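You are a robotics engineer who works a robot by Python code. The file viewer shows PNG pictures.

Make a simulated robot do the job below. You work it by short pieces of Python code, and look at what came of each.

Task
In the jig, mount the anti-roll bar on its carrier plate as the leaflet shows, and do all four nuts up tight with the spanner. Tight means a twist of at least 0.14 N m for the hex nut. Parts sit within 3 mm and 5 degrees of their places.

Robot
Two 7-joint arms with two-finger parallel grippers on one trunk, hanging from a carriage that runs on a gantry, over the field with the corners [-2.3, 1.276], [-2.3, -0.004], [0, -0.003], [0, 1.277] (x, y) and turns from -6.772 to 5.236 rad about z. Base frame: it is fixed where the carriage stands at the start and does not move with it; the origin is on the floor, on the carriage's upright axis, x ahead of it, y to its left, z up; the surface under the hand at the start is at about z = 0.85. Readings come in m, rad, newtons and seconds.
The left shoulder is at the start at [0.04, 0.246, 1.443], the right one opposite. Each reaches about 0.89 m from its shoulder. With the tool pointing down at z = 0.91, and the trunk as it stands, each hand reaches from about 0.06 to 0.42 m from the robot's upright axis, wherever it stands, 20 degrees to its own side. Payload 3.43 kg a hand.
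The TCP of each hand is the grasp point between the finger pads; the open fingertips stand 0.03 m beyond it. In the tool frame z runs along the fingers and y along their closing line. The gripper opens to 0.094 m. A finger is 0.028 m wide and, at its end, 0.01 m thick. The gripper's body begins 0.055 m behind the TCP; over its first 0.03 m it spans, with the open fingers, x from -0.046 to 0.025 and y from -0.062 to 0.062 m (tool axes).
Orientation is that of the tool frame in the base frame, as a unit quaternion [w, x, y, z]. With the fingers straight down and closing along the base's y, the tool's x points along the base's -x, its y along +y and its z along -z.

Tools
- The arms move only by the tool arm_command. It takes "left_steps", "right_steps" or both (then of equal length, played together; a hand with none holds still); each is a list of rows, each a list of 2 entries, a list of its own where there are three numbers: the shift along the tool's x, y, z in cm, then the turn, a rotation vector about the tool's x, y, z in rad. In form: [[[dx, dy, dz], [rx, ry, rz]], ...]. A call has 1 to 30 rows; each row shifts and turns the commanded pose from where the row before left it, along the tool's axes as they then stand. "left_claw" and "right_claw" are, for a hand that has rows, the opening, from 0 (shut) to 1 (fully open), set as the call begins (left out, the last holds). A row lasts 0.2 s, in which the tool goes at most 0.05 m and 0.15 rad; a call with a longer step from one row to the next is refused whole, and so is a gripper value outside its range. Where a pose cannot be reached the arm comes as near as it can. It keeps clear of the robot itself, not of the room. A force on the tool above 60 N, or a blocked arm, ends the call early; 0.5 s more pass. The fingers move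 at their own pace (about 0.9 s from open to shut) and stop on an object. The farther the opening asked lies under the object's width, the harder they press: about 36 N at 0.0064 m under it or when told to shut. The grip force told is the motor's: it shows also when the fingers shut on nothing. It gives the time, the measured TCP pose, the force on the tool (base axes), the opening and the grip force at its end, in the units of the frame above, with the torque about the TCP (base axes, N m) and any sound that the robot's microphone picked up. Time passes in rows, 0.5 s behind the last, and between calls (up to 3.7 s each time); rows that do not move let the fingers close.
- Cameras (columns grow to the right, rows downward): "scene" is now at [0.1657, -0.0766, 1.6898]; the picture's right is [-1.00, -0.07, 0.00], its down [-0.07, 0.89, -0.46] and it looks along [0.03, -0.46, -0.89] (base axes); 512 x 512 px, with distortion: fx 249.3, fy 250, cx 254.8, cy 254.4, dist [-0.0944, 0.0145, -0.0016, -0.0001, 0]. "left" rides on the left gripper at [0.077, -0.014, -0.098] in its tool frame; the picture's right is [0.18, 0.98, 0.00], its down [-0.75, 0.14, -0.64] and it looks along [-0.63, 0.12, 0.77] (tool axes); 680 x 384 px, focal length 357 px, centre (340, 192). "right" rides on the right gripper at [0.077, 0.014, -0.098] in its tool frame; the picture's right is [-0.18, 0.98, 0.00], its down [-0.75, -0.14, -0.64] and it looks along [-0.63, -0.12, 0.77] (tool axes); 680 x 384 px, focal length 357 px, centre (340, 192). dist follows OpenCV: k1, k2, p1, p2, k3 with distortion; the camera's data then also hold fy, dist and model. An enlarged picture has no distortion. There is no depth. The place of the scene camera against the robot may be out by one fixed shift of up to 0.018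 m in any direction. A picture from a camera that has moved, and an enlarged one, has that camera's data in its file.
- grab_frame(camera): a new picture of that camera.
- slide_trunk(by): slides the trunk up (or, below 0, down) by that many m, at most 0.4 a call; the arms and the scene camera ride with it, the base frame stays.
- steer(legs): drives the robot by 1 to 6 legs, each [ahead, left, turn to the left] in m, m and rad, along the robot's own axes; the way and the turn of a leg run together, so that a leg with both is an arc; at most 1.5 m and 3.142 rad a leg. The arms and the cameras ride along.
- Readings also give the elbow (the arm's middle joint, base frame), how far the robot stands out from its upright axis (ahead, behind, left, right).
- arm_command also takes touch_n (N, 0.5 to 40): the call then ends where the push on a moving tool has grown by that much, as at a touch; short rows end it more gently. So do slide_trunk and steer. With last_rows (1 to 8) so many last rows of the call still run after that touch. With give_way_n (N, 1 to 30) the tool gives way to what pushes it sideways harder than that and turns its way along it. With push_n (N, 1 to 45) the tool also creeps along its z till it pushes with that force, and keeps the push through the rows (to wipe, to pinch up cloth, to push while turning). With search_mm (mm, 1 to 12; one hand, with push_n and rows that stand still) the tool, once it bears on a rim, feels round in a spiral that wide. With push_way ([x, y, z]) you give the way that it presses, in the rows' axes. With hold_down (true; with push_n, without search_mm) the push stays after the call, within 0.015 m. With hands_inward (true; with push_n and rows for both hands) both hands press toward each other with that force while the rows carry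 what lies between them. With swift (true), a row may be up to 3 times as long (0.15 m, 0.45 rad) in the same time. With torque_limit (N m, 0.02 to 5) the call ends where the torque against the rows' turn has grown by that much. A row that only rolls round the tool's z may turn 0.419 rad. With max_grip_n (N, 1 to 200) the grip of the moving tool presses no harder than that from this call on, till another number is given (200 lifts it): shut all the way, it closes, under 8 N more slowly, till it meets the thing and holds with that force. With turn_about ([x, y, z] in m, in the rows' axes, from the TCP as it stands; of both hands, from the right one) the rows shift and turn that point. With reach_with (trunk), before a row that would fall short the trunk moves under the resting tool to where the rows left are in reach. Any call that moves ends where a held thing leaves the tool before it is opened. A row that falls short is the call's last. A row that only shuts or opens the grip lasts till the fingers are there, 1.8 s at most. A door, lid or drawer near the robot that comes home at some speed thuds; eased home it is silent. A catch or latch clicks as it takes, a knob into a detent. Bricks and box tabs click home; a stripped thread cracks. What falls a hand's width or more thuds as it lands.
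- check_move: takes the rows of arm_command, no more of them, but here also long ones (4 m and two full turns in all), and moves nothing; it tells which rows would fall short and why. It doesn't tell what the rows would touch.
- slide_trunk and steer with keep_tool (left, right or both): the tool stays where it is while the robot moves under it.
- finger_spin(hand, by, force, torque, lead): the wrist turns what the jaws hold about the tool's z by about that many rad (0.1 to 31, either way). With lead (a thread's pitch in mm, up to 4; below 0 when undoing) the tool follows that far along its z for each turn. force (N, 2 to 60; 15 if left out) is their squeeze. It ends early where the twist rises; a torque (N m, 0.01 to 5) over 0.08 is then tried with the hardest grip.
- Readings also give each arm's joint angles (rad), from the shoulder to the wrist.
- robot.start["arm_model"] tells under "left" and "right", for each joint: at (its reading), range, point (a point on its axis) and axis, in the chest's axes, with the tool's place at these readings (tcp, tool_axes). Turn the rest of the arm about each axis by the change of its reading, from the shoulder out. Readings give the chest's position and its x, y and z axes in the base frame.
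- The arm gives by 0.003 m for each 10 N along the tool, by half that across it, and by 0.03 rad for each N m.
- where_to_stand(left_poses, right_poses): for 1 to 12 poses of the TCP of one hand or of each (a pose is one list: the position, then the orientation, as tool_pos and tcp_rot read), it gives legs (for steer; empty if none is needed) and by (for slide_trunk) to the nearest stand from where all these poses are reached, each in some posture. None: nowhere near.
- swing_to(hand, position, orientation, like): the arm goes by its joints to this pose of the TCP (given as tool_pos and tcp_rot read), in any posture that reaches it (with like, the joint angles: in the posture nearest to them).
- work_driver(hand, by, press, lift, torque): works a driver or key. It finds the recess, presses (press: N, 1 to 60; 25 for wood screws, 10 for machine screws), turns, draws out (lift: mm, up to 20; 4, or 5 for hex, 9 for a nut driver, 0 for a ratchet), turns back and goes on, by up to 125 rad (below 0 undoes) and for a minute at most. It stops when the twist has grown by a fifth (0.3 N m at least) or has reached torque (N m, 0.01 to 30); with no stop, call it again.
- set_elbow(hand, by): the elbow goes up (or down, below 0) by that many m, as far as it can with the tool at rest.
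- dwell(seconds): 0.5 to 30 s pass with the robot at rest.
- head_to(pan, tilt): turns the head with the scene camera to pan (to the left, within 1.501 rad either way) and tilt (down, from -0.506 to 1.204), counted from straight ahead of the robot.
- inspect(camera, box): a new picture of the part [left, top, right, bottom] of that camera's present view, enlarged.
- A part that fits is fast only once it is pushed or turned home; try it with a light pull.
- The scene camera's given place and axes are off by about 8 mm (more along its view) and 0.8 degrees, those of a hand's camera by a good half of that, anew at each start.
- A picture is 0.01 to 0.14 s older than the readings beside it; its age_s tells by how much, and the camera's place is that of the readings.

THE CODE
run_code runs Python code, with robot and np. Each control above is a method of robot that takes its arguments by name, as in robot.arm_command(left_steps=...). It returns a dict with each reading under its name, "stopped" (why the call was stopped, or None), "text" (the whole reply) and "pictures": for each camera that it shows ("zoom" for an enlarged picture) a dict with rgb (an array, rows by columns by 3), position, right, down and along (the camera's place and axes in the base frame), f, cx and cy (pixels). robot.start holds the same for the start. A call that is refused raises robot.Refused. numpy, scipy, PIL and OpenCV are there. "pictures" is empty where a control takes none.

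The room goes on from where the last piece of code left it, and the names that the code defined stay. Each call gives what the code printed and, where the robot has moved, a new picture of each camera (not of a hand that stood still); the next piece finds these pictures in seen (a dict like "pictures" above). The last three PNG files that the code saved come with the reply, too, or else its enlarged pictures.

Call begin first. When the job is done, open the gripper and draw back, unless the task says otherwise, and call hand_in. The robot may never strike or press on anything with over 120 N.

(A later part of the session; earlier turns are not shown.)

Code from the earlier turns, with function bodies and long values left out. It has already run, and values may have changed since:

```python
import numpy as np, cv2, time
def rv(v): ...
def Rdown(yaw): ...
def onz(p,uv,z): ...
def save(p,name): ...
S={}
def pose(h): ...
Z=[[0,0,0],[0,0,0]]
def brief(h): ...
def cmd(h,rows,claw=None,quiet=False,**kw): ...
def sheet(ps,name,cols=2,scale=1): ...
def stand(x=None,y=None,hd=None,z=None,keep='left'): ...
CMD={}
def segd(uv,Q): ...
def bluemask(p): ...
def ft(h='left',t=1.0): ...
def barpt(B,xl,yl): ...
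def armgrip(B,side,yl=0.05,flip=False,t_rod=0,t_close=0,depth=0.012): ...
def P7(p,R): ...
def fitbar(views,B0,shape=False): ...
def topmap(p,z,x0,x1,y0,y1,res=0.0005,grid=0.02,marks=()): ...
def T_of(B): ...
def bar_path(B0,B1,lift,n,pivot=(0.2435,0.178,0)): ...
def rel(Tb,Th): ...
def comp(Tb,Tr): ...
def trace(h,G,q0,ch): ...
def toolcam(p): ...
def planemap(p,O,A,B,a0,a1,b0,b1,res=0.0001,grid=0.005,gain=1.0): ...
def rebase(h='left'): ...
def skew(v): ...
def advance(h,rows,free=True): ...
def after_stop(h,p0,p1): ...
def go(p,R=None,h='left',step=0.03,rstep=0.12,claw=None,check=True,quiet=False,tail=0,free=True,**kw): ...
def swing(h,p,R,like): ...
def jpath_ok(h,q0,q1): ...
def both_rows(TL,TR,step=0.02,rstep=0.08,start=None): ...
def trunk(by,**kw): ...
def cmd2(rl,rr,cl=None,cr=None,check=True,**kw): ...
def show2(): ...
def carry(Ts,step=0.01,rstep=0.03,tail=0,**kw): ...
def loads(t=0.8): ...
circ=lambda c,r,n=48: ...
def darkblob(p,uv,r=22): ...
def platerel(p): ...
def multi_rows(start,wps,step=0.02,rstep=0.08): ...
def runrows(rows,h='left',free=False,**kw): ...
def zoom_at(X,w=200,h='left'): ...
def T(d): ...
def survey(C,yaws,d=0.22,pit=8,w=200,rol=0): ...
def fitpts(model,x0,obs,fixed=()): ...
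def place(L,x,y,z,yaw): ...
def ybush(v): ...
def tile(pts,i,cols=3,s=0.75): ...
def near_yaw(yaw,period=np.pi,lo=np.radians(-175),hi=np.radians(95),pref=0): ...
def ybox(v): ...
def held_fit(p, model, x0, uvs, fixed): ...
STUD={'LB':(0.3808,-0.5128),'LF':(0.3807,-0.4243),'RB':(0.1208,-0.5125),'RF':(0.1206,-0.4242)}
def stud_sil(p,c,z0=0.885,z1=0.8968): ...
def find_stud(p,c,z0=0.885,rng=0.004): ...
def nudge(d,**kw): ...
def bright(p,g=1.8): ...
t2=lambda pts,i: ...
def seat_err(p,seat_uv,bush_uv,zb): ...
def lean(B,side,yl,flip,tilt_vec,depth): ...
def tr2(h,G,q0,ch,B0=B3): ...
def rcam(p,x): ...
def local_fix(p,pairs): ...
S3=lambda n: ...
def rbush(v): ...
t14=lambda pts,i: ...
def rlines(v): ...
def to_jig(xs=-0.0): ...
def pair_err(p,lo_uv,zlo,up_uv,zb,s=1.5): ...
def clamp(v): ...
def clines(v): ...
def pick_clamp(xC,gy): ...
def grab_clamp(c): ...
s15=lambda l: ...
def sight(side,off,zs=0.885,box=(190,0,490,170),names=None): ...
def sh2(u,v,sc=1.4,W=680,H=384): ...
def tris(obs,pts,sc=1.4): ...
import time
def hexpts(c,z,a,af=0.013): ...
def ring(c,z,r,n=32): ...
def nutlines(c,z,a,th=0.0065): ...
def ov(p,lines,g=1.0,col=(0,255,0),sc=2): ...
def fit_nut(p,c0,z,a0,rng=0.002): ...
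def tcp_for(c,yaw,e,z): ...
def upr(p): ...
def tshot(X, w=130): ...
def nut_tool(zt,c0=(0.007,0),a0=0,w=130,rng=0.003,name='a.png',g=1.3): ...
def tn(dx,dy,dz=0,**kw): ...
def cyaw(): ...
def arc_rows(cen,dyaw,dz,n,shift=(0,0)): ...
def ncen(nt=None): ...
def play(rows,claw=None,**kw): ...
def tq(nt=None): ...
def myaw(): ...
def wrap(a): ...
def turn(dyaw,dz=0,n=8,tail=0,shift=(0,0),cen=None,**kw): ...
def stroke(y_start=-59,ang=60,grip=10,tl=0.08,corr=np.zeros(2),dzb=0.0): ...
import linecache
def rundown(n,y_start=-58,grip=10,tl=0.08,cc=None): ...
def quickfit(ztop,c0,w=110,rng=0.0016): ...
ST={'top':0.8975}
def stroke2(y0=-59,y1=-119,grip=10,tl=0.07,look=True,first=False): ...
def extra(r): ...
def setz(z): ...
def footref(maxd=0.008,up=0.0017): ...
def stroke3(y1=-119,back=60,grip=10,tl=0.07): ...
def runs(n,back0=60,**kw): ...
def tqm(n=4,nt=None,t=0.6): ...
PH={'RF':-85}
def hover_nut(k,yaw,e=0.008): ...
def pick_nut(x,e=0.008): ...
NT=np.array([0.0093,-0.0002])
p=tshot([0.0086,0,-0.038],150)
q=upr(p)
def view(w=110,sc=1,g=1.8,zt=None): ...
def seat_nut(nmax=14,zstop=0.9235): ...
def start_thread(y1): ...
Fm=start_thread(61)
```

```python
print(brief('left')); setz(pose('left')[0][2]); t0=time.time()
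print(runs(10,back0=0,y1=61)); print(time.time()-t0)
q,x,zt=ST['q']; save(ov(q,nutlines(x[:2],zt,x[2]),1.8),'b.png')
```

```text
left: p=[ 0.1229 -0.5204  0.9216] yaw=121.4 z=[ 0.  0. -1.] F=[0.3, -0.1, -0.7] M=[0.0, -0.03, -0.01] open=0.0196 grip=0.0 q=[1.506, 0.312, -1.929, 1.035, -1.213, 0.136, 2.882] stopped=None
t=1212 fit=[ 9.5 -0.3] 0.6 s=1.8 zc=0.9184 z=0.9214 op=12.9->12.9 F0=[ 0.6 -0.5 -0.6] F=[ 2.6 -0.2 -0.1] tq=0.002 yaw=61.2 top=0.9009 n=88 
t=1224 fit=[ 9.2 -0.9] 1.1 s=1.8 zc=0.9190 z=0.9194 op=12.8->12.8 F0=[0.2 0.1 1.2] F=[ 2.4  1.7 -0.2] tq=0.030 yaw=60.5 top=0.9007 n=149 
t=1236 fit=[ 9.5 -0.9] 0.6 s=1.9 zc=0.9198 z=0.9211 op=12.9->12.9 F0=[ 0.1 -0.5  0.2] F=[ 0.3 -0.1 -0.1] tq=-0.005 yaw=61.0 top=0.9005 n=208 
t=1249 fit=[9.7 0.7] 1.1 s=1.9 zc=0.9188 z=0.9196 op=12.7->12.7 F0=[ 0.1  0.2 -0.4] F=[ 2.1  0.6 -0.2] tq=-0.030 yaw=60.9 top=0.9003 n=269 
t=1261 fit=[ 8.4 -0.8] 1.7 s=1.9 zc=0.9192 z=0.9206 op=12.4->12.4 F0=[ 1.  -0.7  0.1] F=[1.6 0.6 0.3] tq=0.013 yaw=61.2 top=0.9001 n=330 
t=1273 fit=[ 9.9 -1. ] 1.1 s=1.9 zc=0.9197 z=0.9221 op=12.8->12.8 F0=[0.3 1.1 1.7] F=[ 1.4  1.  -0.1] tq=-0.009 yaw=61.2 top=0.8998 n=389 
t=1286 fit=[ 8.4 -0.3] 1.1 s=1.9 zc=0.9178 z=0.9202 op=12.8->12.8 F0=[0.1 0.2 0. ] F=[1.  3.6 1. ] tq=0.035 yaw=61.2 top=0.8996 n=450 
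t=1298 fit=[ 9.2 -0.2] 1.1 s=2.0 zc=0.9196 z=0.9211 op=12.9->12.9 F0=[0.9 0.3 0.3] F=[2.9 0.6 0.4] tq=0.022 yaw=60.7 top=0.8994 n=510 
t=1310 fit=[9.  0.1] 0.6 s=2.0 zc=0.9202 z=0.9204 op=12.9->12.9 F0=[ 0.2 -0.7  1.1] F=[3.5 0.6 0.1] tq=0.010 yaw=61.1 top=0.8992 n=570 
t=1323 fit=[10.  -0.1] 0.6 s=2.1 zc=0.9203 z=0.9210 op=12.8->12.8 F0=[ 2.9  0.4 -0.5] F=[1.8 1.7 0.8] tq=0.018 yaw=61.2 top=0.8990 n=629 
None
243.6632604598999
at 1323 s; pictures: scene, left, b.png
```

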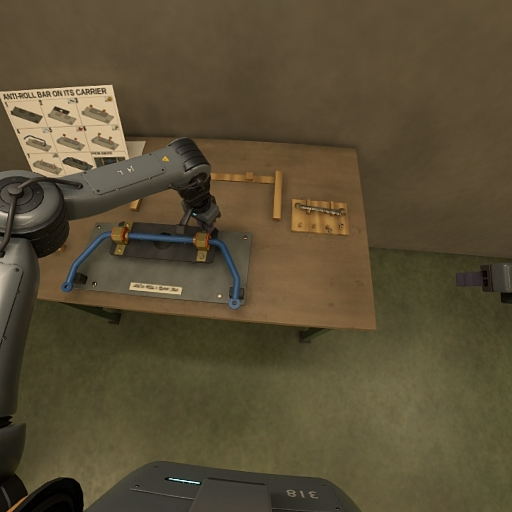

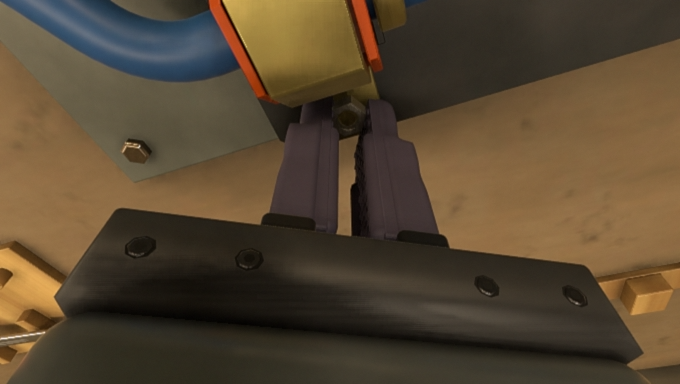

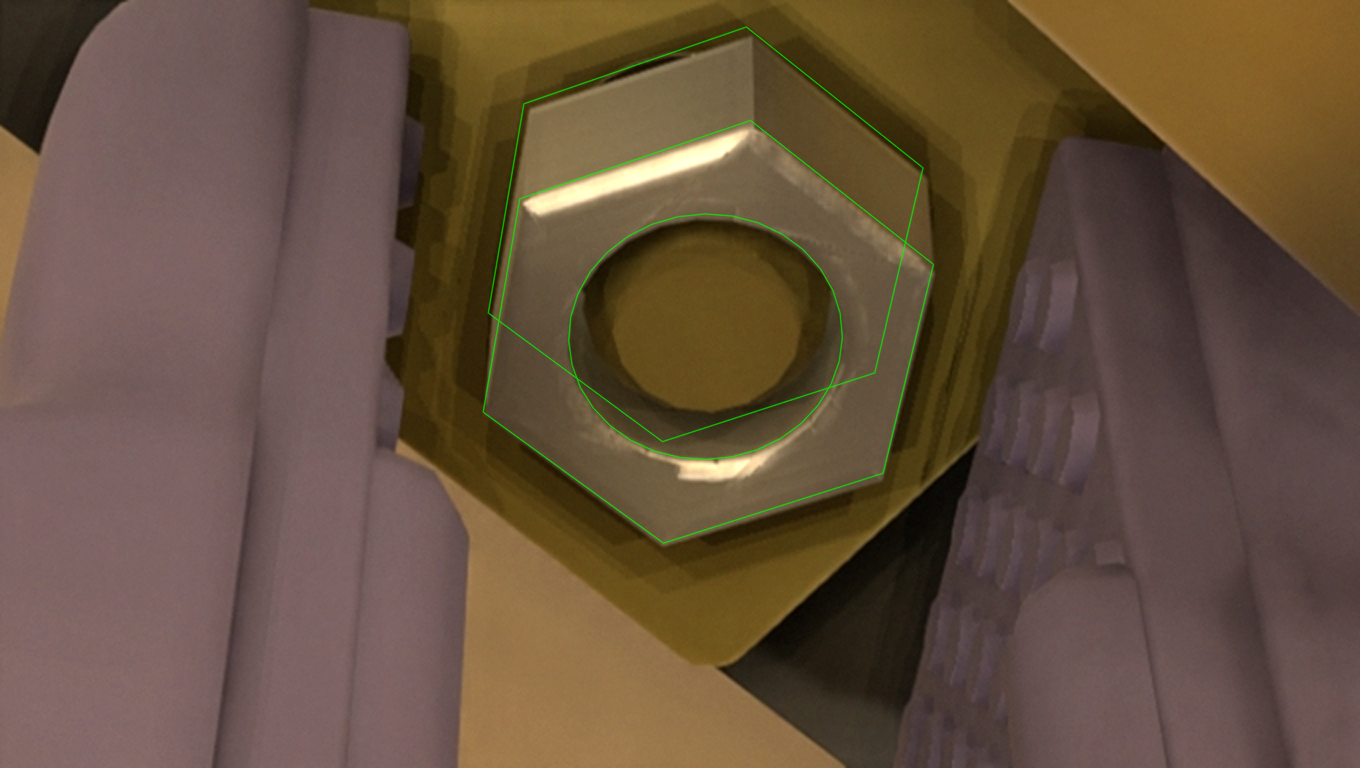

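```python
print(runs(11,y1=61)); print(brief('left'))
q,x,zt=ST['q']; save(ov(q,nutlines(x[:2],zt,x[2]),1.8,sc=1),'b.png')
```

```text
t=1335 fit=[ 8.5 -1.2] 1.1 s=2.0 zc=0.9193 z=0.9199 op=12.8->12.8 F0=[-0.1 -0.4  0.1] F=[ 0.3  0.9 -0.1] tq=0.002 yaw=60.7 top=0.8988 n=690 
t=1347 fit=[ 9.1 -0.3] 0.6 s=2.1 zc=0.9195 z=0.9210 op=12.5->12.5 F0=[-1.7 -1.2  0.4] F=[1.5 2.  0.8] tq=0.012 yaw=60.8 top=0.8986 n=750 
t=1360 fit=[ 8.4 -1.2] 1.1 s=2.0 zc=0.9203 z=0.9207 op=12.6->12.6 F0=[0.3 0.2 0.9] F=[1.8 0.7 0.4] tq=0.010 yaw=60.8 top=0.8984 n=811 
t=1372 fit=[ 9.2 -0.3] 0.0 s=2.2 zc=0.9203 z=0.9202 op=13.0->13.0 F0=[0.5 0.  0.9] F=[0.4 0.6 0.2] tq=0.019 yaw=60.9 top=0.8982 n=870 
t=1384 fit=[9.2 0.3] 0.6 s=2.2 zc=0.9187 z=0.9209 op=12.7->12.7 F0=[-0.1  0.7  0.5] F=[1.6 1.2 0.1] tq=0.034 yaw=61.0 top=0.8980 n=930 
t=1397 fit=[ 8.7 -0.5] 0.6 s=2.0 zc=0.9190 z=0.9206 op=12.4->12.4 F0=[0.3 3.1 0.1] F=[1.  2.  2.8] tq=-0.006 yaw=61.1 top=0.8978 n=989 
t=1409 fit=[ 8.9 -0.2] 1.1 s=2.2 zc=0.9186 z=0.9207 op=12.9->12.9 F0=[ 0.7  0.3 -0.3] F=[0.8 1.3 0.4] tq=-0.003 yaw=60.8 top=0.8976 n=1050 
t=1421 fit=[9.1 0.1] 0.6 s=2.1 zc=0.9190 z=0.9214 op=12.9->12.9 F0=[ 0.9 -1.9 -0.6] F=[ 1.9  0.3 -0.2] tq=0.049 yaw=61.1 top=0.8973 n=1109 
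t=1434 fit=[ 9.2 -0.8] 1.1 s=2.1 zc=0.9192 z=0.9221 op=12.6->12.9 F0=[-3.6 -1.4  0.2] F=[2.  0.2 0. ] tq=-0.002 yaw=60.9 top=0.8971 n=1170 
t=1446 fit=[ 8.5 -0.9] 0.6 s=2.1 zc=0.9187 z=0.9210 op=12.7->12.7 F0=[-0.3 -0.6 -0.6] F=[-0.7  0.8  0.1] tq=0.004 yaw=61.2 top=0.8969 n=1229 
t=1458 fit=[8.6 0.5] 0.6 s=2.1 zc=0.9200 z=0.9209 op=12.5->12.5 F0=[-0.3 -0.2  0.3] F=[1.4 0.9 0.1] tq=-0.022 yaw=60.9 top=0.8967 n=1289 
None
left: p=[ 0.1165 -0.5177  0.9209] yaw=60.9 z=[ 0.0079 -0.0371 -0.9993] F=[1.6, 0.8, -0.3] M=[0.04, 0.01, -0.03] open=0.0125 grip=11.0 q=[1.464, 0.344, -1.806, 1.087, -1.26, 0.002, 1.827] stopped=None
at 1458 s; pictures: scene, b.png
```

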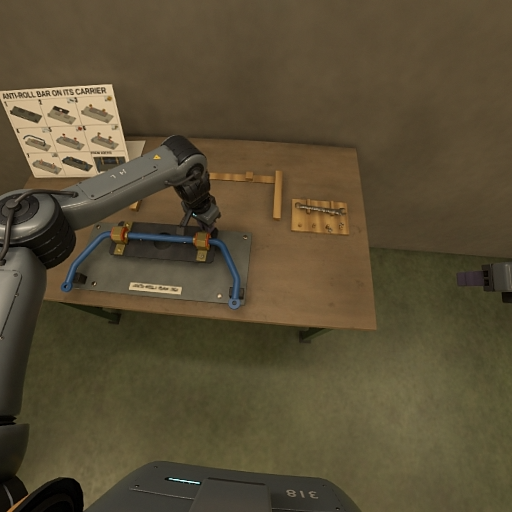

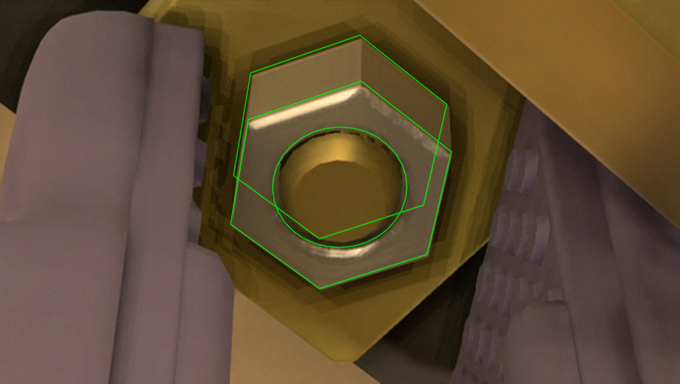

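```python
def level(gain=0.6,pt=None,thr=0.005):
    # lean the tool back upright about a point of the tool (tool axes), by the measured lean
    R=pose('left')[1]; w=np.cross(R[:,2],[0,0,-1.]); 
    if np.linalg.norm(w)<thr: return
    wt=R.T@w*gain; pt=np.array([NT[0],0,0.028]) if pt is None else np.array(pt); n=max(1,int(np.linalg.norm(wt)/0.01)+1)
    d=pt-rv(wt/n)@pt
    cmd('left',[[list(d*100),list(wt/n)]]*n,quiet=True)
    CMD['left']=(CMD['left'][0],Rdown(cyaw()))
src=''.join(linecache.cache['code148'][2]); src=src[src.index('def stroke3'):src.index('def runs')]
src=src.replace("        r=turn(np.radians(back)","        level()\n        r=turn(np.radians(back)").replace("top={ST['top']:.4f}","lean={np.hypot(*pose('left')[1][:2,2]):.3f}")
exec(src)
print(runs(11,y1=61)); print(brief('left'))
q,x,zt=ST['q']; save(ov(q,nutlines(x[:2],zt,x[2]),1.8,sc=1),'b.png')
```

```text
t=1471 fit=[10.3 -0.4] 1.1 s=1.2 zc=0.9189 z=0.9206 op=12.7->12.7 F0=[-0.4  0.5  1. ] F=[1.9 1.2 0.1] tq=-0.037 yaw=61.0 lean=0.017 n=1349 
t=1484 fit=[ 8.8 -0.3] 1.1 s=1.8 zc=0.9187 z=0.9218 op=12.6->12.6 F0=[ 0.5  0.3 -0.3] F=[1.8 0.5 0.1] tq=-0.005 yaw=60.9 lean=0.008 n=1410 
t=1497 fit=[9.2 0. ] 1.1 s=1.8 zc=0.9197 z=0.9211 op=12.7->12.7 F0=[ 0.4  0.1 -0.2] F=[ 2.5 -0.6  0.1] tq=-0.043 yaw=61.2 lean=0.006 n=1470 
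t=1510 fit=[ 9.  -0.4] 1.1 s=1.7 zc=0.9187 z=0.9212 op=12.4->12.4 F0=[-0.2  0.3  0.9] F=[3.9 0.5 0.7] tq=0.026 yaw=60.8 lean=0.006 n=1530 
t=1523 fit=[ 8.4 -0.9] 1.1 s=1.6 zc=0.9191 z=0.9207 op=12.7->12.7 F0=[ 0.3 -0.1  1. ] F=[1.5 0.9 0.1] tq=0.018 yaw=61.1 lean=0.004 n=1591 
t=1535 fit=[ 8.4 -0.6] 1.7 s=1.5 zc=0.9185 z=0.9206 op=12.9->12.9 F0=[-0.9 -1.1 -0.1] F=[1.2 0.8 0.5] tq=-0.033 yaw=60.8 lean=0.003 n=1651 
t=1548 fit=[10.1 -0.7] 0.6 s=1.7 zc=0.9198 z=0.9216 op=12.6->12.6 F0=[-0.7 -0.7 -0.1] F=[ 1.7 -0.6  0.6] tq=0.005 yaw=60.8 lean=0.002 n=1711 
t=1560 fit=[ 9.  -0.3] 0.6 s=1.5 zc=0.9177 z=0.9201 op=12.5->12.5 F0=[-1.   0.5  0.4] F=[-0.7  0.7 -0.1] tq=-0.025 yaw=61.3 lean=0.004 n=1771 
   note: stopped in row 7 (left hand): the torque grew by the amount asked; the commanded pose is now the measured one
t=1572 fit=[ 7.9 -0.6] 1.1 s=1.5 zc=0.9199 z=0.9208 op=12.8->12.7 F0=[-0.3 -0.5  0.3] F=[ 0.4 -1.1 -1.1] tq=0.072 yaw=96.2 lean=0.006 n=1796 stopped in row 7 (left hand): the torque grew by the amount asked; the commanded pose is now the measured one
stopped in row 7 (left hand): the torque grew by the amount asked; the commanded pose is now the measured one
left: p=[ 0.1223 -0.5197  0.9208] yaw=96.2 z=[ 0.0031 -0.0055 -1.    ] F=[0.4, -1.1, -1.1] M=[0.01, 0.05, 0.07] open=0.0127 grip=7.1 q=[1.487, 0.321, -1.852, 1.033, -1.262, 0.082, 2.419] stopped=stopped in row 7 (left hand): the torque grew by the amount asked; the commanded pose is now the measured one
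at 1572 s; pictures: scene, left, b.png
```

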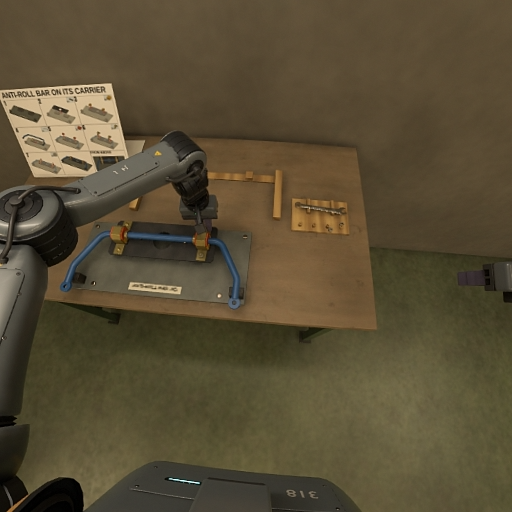

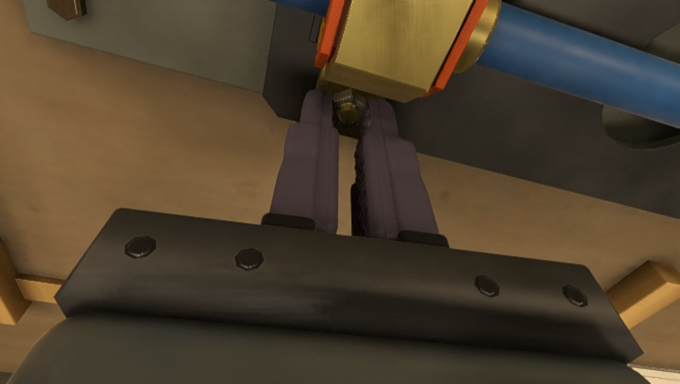

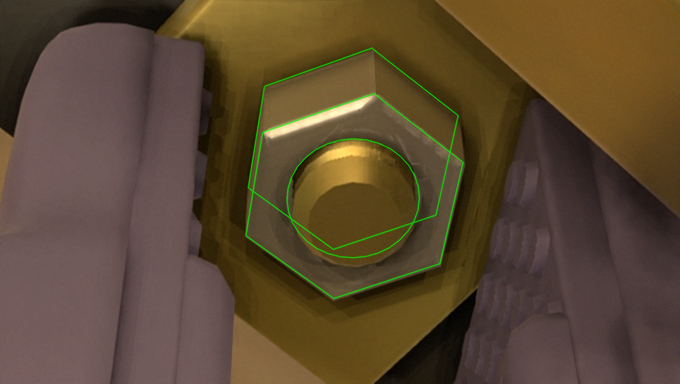

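```python
play([Z],claw=0.22); 
tn(0,0,0.006,step=0.002,quiet=True); rebase('left'); tn(0,0,0.05,step=0.015,quiet=True)
PH['RB']=96
go([0.12,-0.46,1.04],Rdown(np.radians(0)),step=0.03,rstep=0.14,quiet=True)
stand(x=-0.42,y=0,hd=-90,z=1.31,keep=None); rebase('left'); rebase('right')
x=hover_nut('N3',-65.5,e=0.0088)
```

```text
stand [-0.4211, -0.0036, -1.57] [-0.4243, -0.0004, 1.3128]
left: p=[-0.2748 -0.5544  0.9126] yaw=-65.7 z=[ 0.0022  0.0034 -1.    ] F=[0.5, 0.6, 0.1] M=[0.0, 0.0, -0.01] open=0.0246 grip=0.1 q=[1.658, 0.283, -2.208, 1.323, -0.993, 0.223, -0.07] stopped=None dev mm=[0.6 0.5 0.5] mrad=[ 2. -1. -2.]
nut in tool: mm [9.25 0.15] deg 0.6 score 2.13
at 1586 s; pictures: scene, right, left, a.png
```

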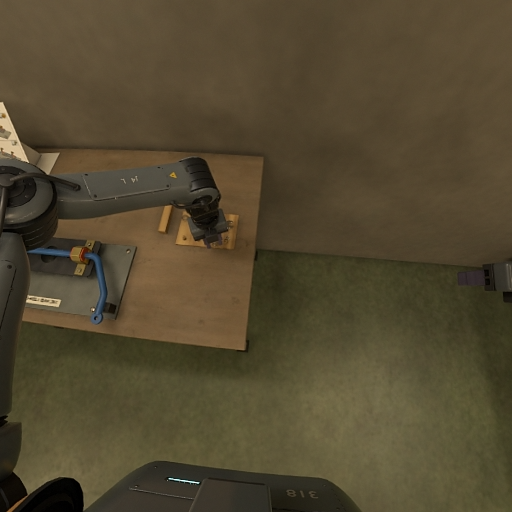

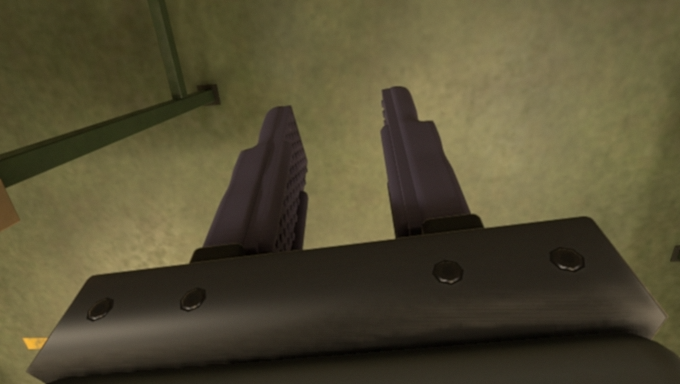

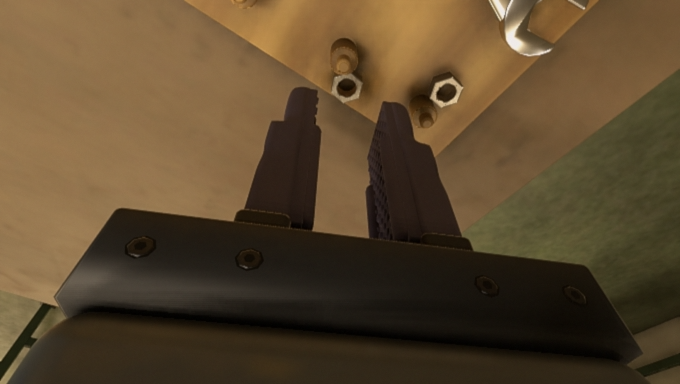

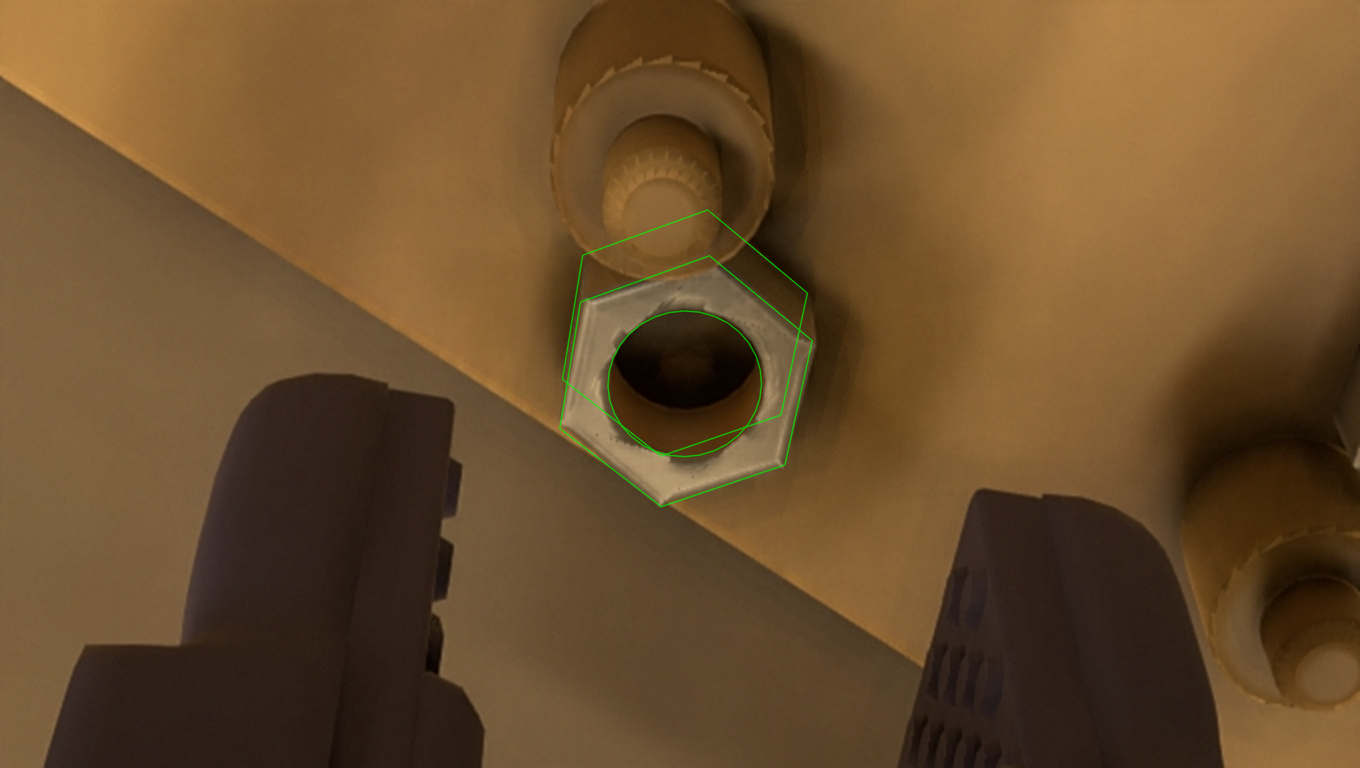

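```python
xn=pick_nut(x,e=0.0084)
```

```text
left: p=[-0.2753 -0.5553  0.8934] yaw=-65.6 z=[ 0.0023 -0.0038 -1.    ] F=[0.3, 0.1, -0.5] M=[0.0, 0.0, -0.01] open=0.0248 grip=0.1 q=[1.613, 0.281, -2.19, 1.29, -0.99, 0.195, -0.093] stopped=None dev mm=[-0.4  0.3 -1.1] mrad=[-5. -1. -0.]
left: p=[-0.2755 -0.5565  0.8888] yaw=-65.6 z=[ 0.0006 -0.0028 -1.    ] F=[0.1, -0.6, 1.1] M=[0.0, 0.01, 0.04] open=0.0246 grip=0.1 q=[1.599, 0.276, -2.194, 1.276, -0.983, 0.194, -0.098] stopped=stopped in row 8 (left hand): the force on the tool changed by as much as was asked; the commanded pose now lies on the row's line, as far along as the tool got dev mm=[-0.6 -0.9  0. ] mrad=[-4.  0. -0.]
nut in tool: mm [ 8.  -0.6] deg 1.7 score 2.08
left: p=[-0.2736 -0.5553  0.8891] yaw=-65.6 z=[ 0.0006 -0.0028 -1.    ] F=[0.6, -1.3, -0.1] M=[0.01, 0.02, -0.01] open=0.0128 grip=12.6 q=[1.602, 0.279, -2.194, 1.279, -0.984, 0.194, -0.098] stopped=None
nut in tool: mm [ 8.   -0.25] deg -3.4 score 1.63
left: p=[-0.2737 -0.5565  0.9194] yaw=-65.6 z=[ 0.0006 -0.0028 -1.    ] F=[0.5, -0.6, 0.6] M=[-0.01, -0.02, -0.01] open=0.0128 grip=12.9 q=[1.656, 0.302, -2.168, 1.332, -1.03, 0.208, -0.086] stopped=None dev mm=[ 1.2 -0.9 -0.6] mrad=[-4.  0. -0.]
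nut in tool: mm [7.7 0.3] deg -8.0 score 0.48
at 1596 s; pictures: scene, left, a.png
```

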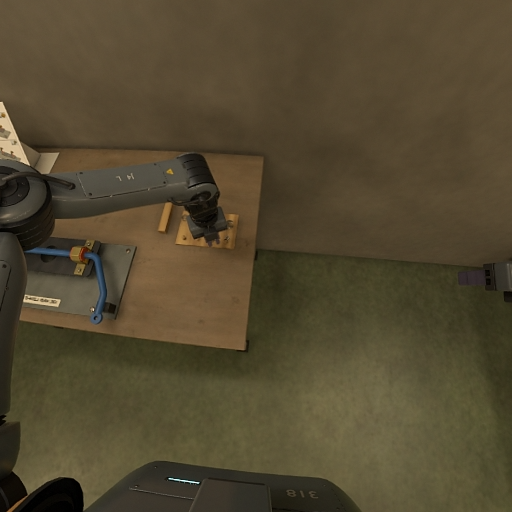

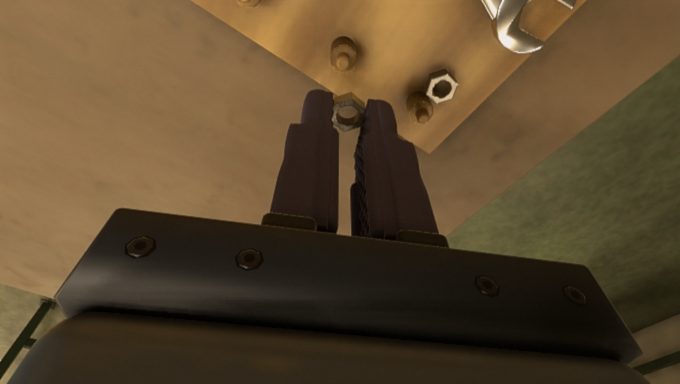

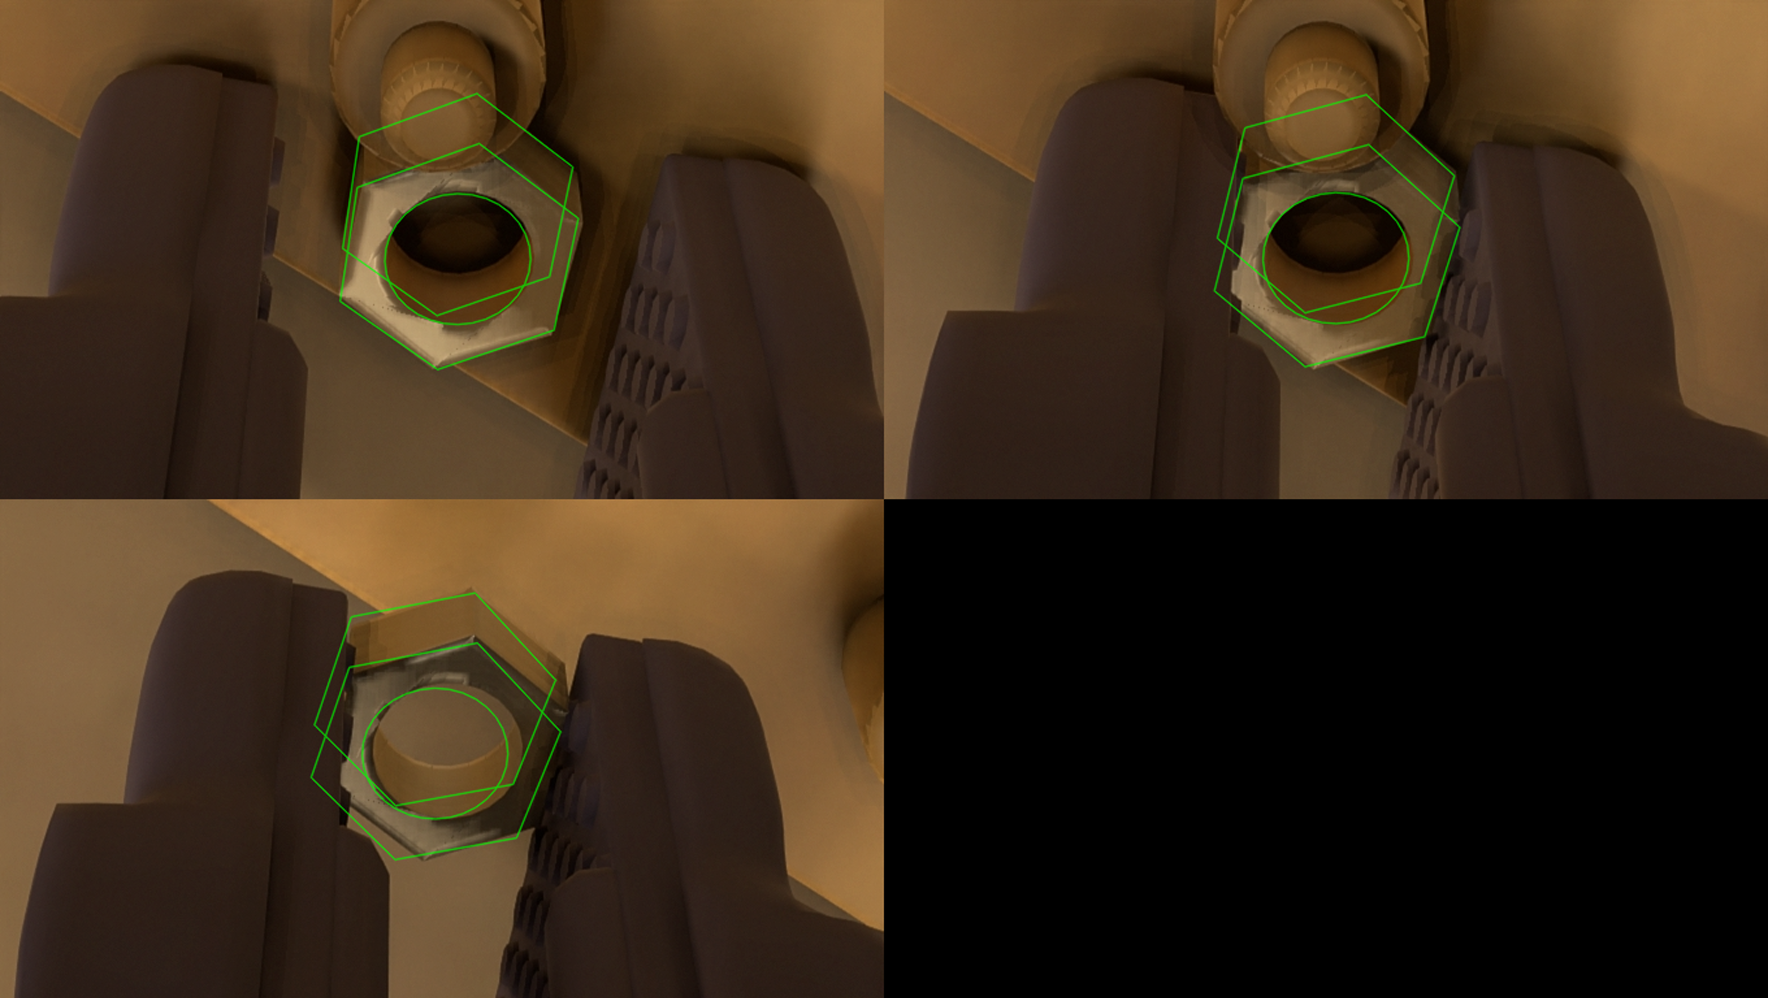

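```python
NT=np.array([0.0080,-0.0002])
tn(0,0,0.11,step=0.03,quiet=True)
go([-0.23,-0.44,1.04],Rdown(np.radians(-90)),step=0.03,rstep=0.14,quiet=True)
to_jig(0.0)
c=STUD['LF']
go(tcp_for(c,-90,NT[0],1.02),Rdown(np.radians(-90)),step=0.03,quiet=True)
go(tcp_for(c,-90,NT[0],0.952),step=0.015,tail=1)
rows=[[[0,0,3.2],[0,0,0]]]+[[[0,0,0],[0,0,-0.6]],[[0,0,0],[0,0,1.2]]]
print(robot.check_move(left_steps=rows)['text'])
p=tshot([0.0086,0,-0.038],150); a_=ov(p,[ring(c,0.898,0.0031),ring(c,0.888,0.004)],1.5,sc=1)
go(tcp_for(c,-90,NT[0],0.9335),step=0.004,tail=1,touch_n=3)
save(a_,'a.png'); save(view(sc=2),'b.png')
```

```text
stand [0.0004, 0.0016, -1.569] [0.0007, 0.0009, 1.3113]
left: p=[ 0.381  -0.4186  0.9494] yaw=-89.8 z=[ 0. -0. -1.] F=[0.3, 0.8, -0.5] M=[-0.03, -0.03, -0.01] open=0.0128 grip=12.6 q=[1.799, 1.108, -2.182, 1.899, -1.154, -0.028, -0.82] stopped=None dev mm=[ 0.2 -1.4 -1.6] mrad=[ 1. -1.  2.]
every row is in reach
left: p=[ 0.3817 -0.4149  0.9321] yaw=-89.8 z=[ 0. -0. -1.] F=[-0.1, 0.1, -0.3] M=[0.02, 0.0, 0.02] open=0.0128 grip=12.3 q=[1.726, 1.112, -2.135, 1.88, -1.143, -0.056, -0.838] stopped=None dev mm=[ 0.7  1.  -1. ] mrad=[ 0. -1.  1.]
at 1607 s; pictures: scene, right, left, a.png, b.png
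```

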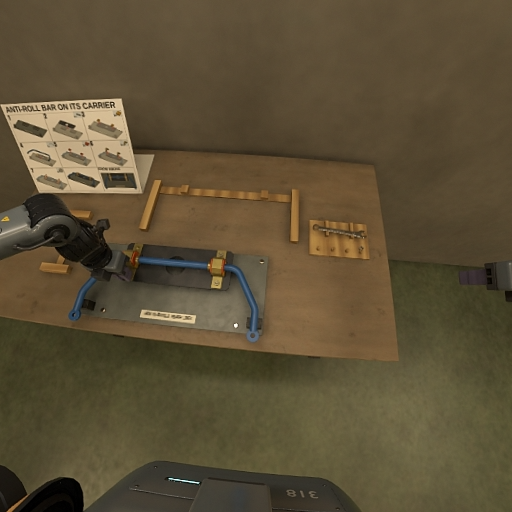

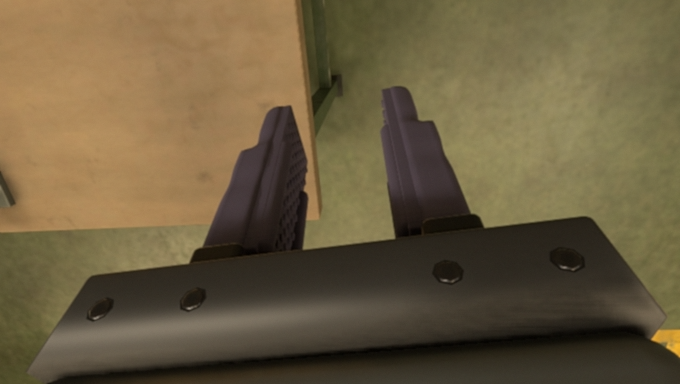

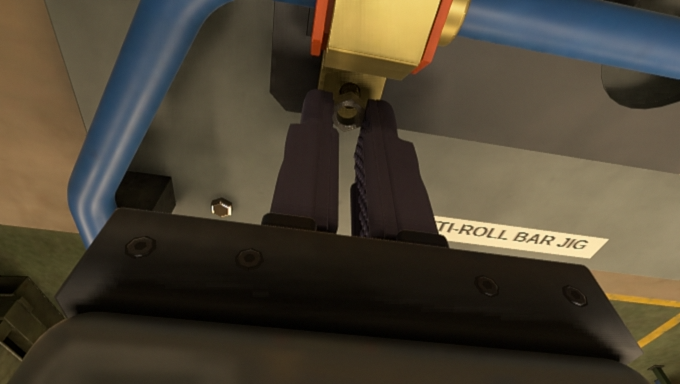

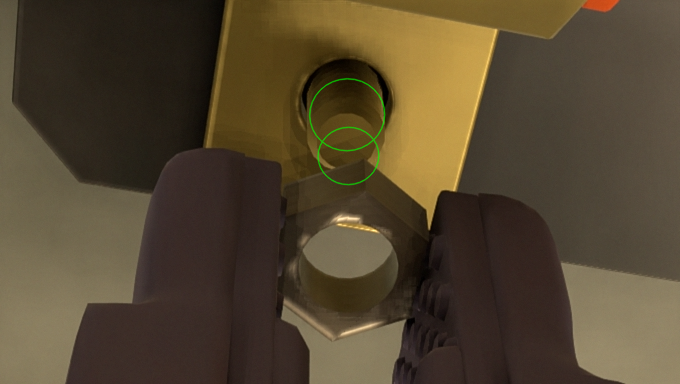

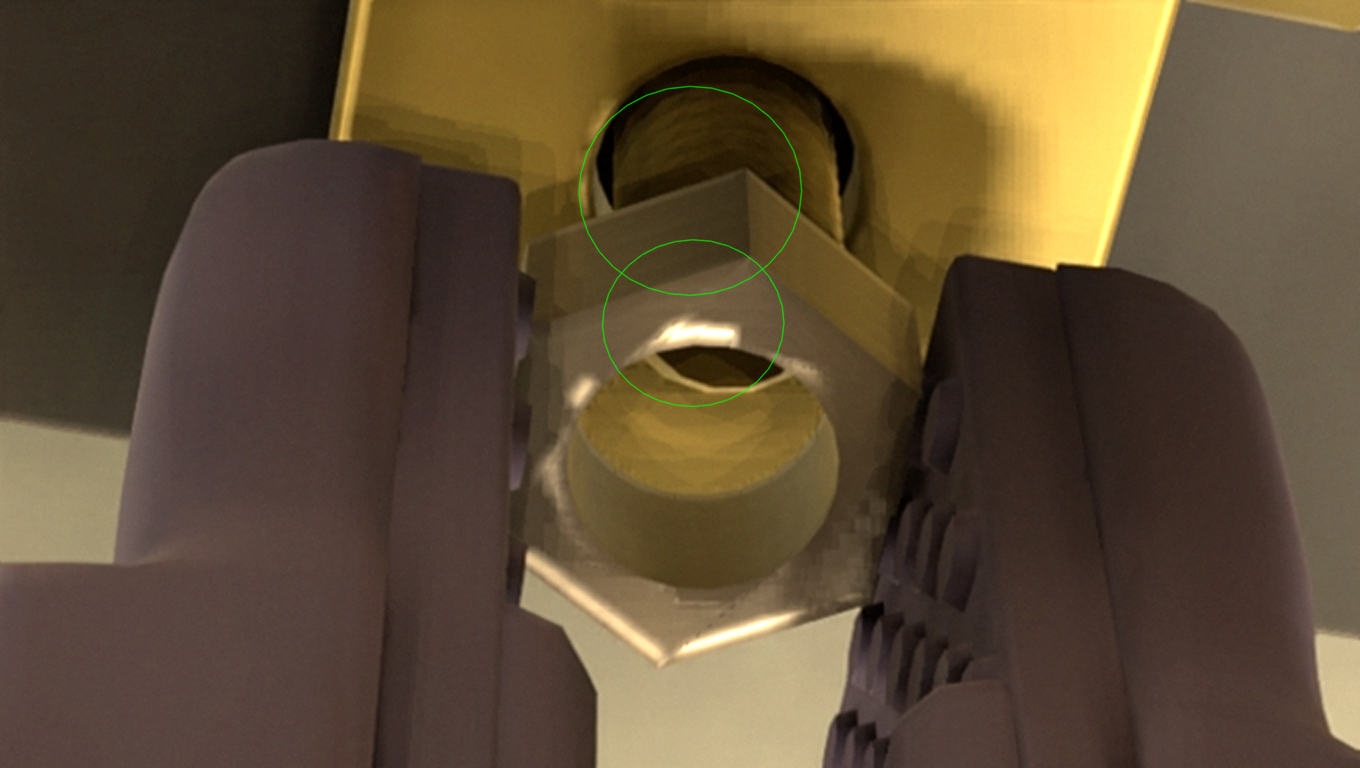

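```python
tn(0.0008,-0.0009,0,tail=1); a_=view()
tn(0,0,-0.002,step=0.0007,tail=1,touch_n=3)
sheet([a_,view()],'a.png',2,1.3)
```

```text
left: p=[ 0.3814 -0.4166  0.9324] yaw=-89.8 z=[ 0. -0. -1.] F=[-0.7, -1.3, -0.1] M=[0.01, -0.04, -0.04] open=0.0128 grip=12.2 q=[1.724, 1.108, -2.133, 1.876, -1.143, -0.056, -0.836] stopped=None dev mm=[ 1.3  0.1 -0.7] mrad=[ 0. -1.  1.]
left: p=[ 0.3804 -0.4157  0.9294] yaw=-89.8 z=[ 0. -0. -1.] F=[0.0, -0.1, -0.2] M=[0.02, 0.01, 0.02] open=0.0128 grip=12.0 q=[1.721, 1.108, -2.133, 1.876, -1.14, -0.058, -0.836] stopped=None dev mm=[ 0.3  1.  -1.7] mrad=[ 0. -1.  1.]
at 1608 s; pictures: scene, a.png
```

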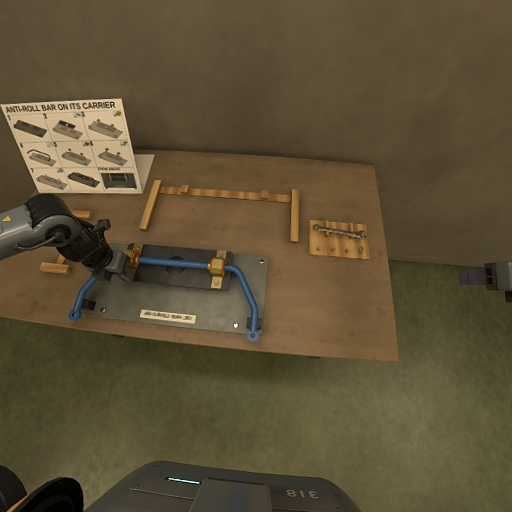

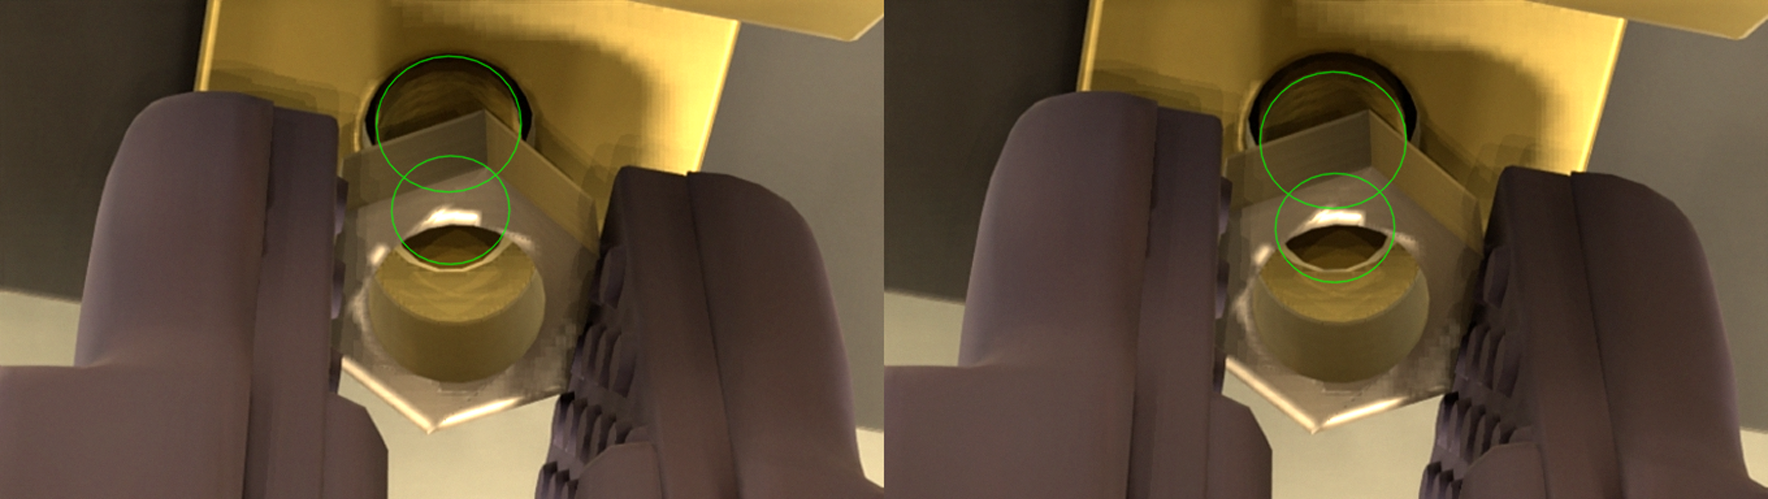

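```python
tn(0.0008,0,0,tail=1,quiet=True)
seat_nut()
```

```text
[ 0.3801 -0.4175  0.9304] [ 0.3806 -0.418   0.9304] [ 0.4  0.  -0.6] [-0.02 -0.03  0.01]
[ 0.3801 -0.4175  0.9297] [ 0.3805 -0.4157  0.9301] [-0.1 -0.1 -0.6] [-0.01  0.   -0.03]
[ 0.3801 -0.4175  0.929 ] [ 0.3787 -0.4154  0.9298] [ 0.9 -0.1 -0.6] [ 0.02 -0.02  0.02]
[ 0.3801 -0.4175  0.9283] [ 0.3805 -0.4177  0.929 ] [ 0.5  0.  -0.8] [0.   0.01 0.05]
[ 0.3801 -0.4175  0.9276] [ 0.3805 -0.417   0.9276] [0.7 0.3 0.5] [ 0.01 -0.05  0.  ]
[ 0.3801 -0.4175  0.9269] [ 0.381  -0.4175  0.9267] [ 1.3 -0.1 -1.7] [-0.04 -0.02  0.  ]
[ 0.3801 -0.4175  0.9262] [ 0.3809 -0.4175  0.9267] [2.5 0.3 0.4] [-0.02 -0.03  0.02]
[ 0.3803 -0.4175  0.9255] [ 0.3809 -0.4175  0.9267] [2.7 1.2 0.1] [ 0.01 -0.04  0.03]
[ 0.3805 -0.4174  0.9248] [ 0.3808 -0.4175  0.9267] [2.5 1.3 2.4] [-0.01 -0.04  0.  ]
[ 0.3807 -0.4173  0.9241] [ 0.3808 -0.4175  0.9266] [2.3 2.2 4.7] [ 0.   -0.04  0.02]
at 1623 s; pictures: scene, left, a.png
```

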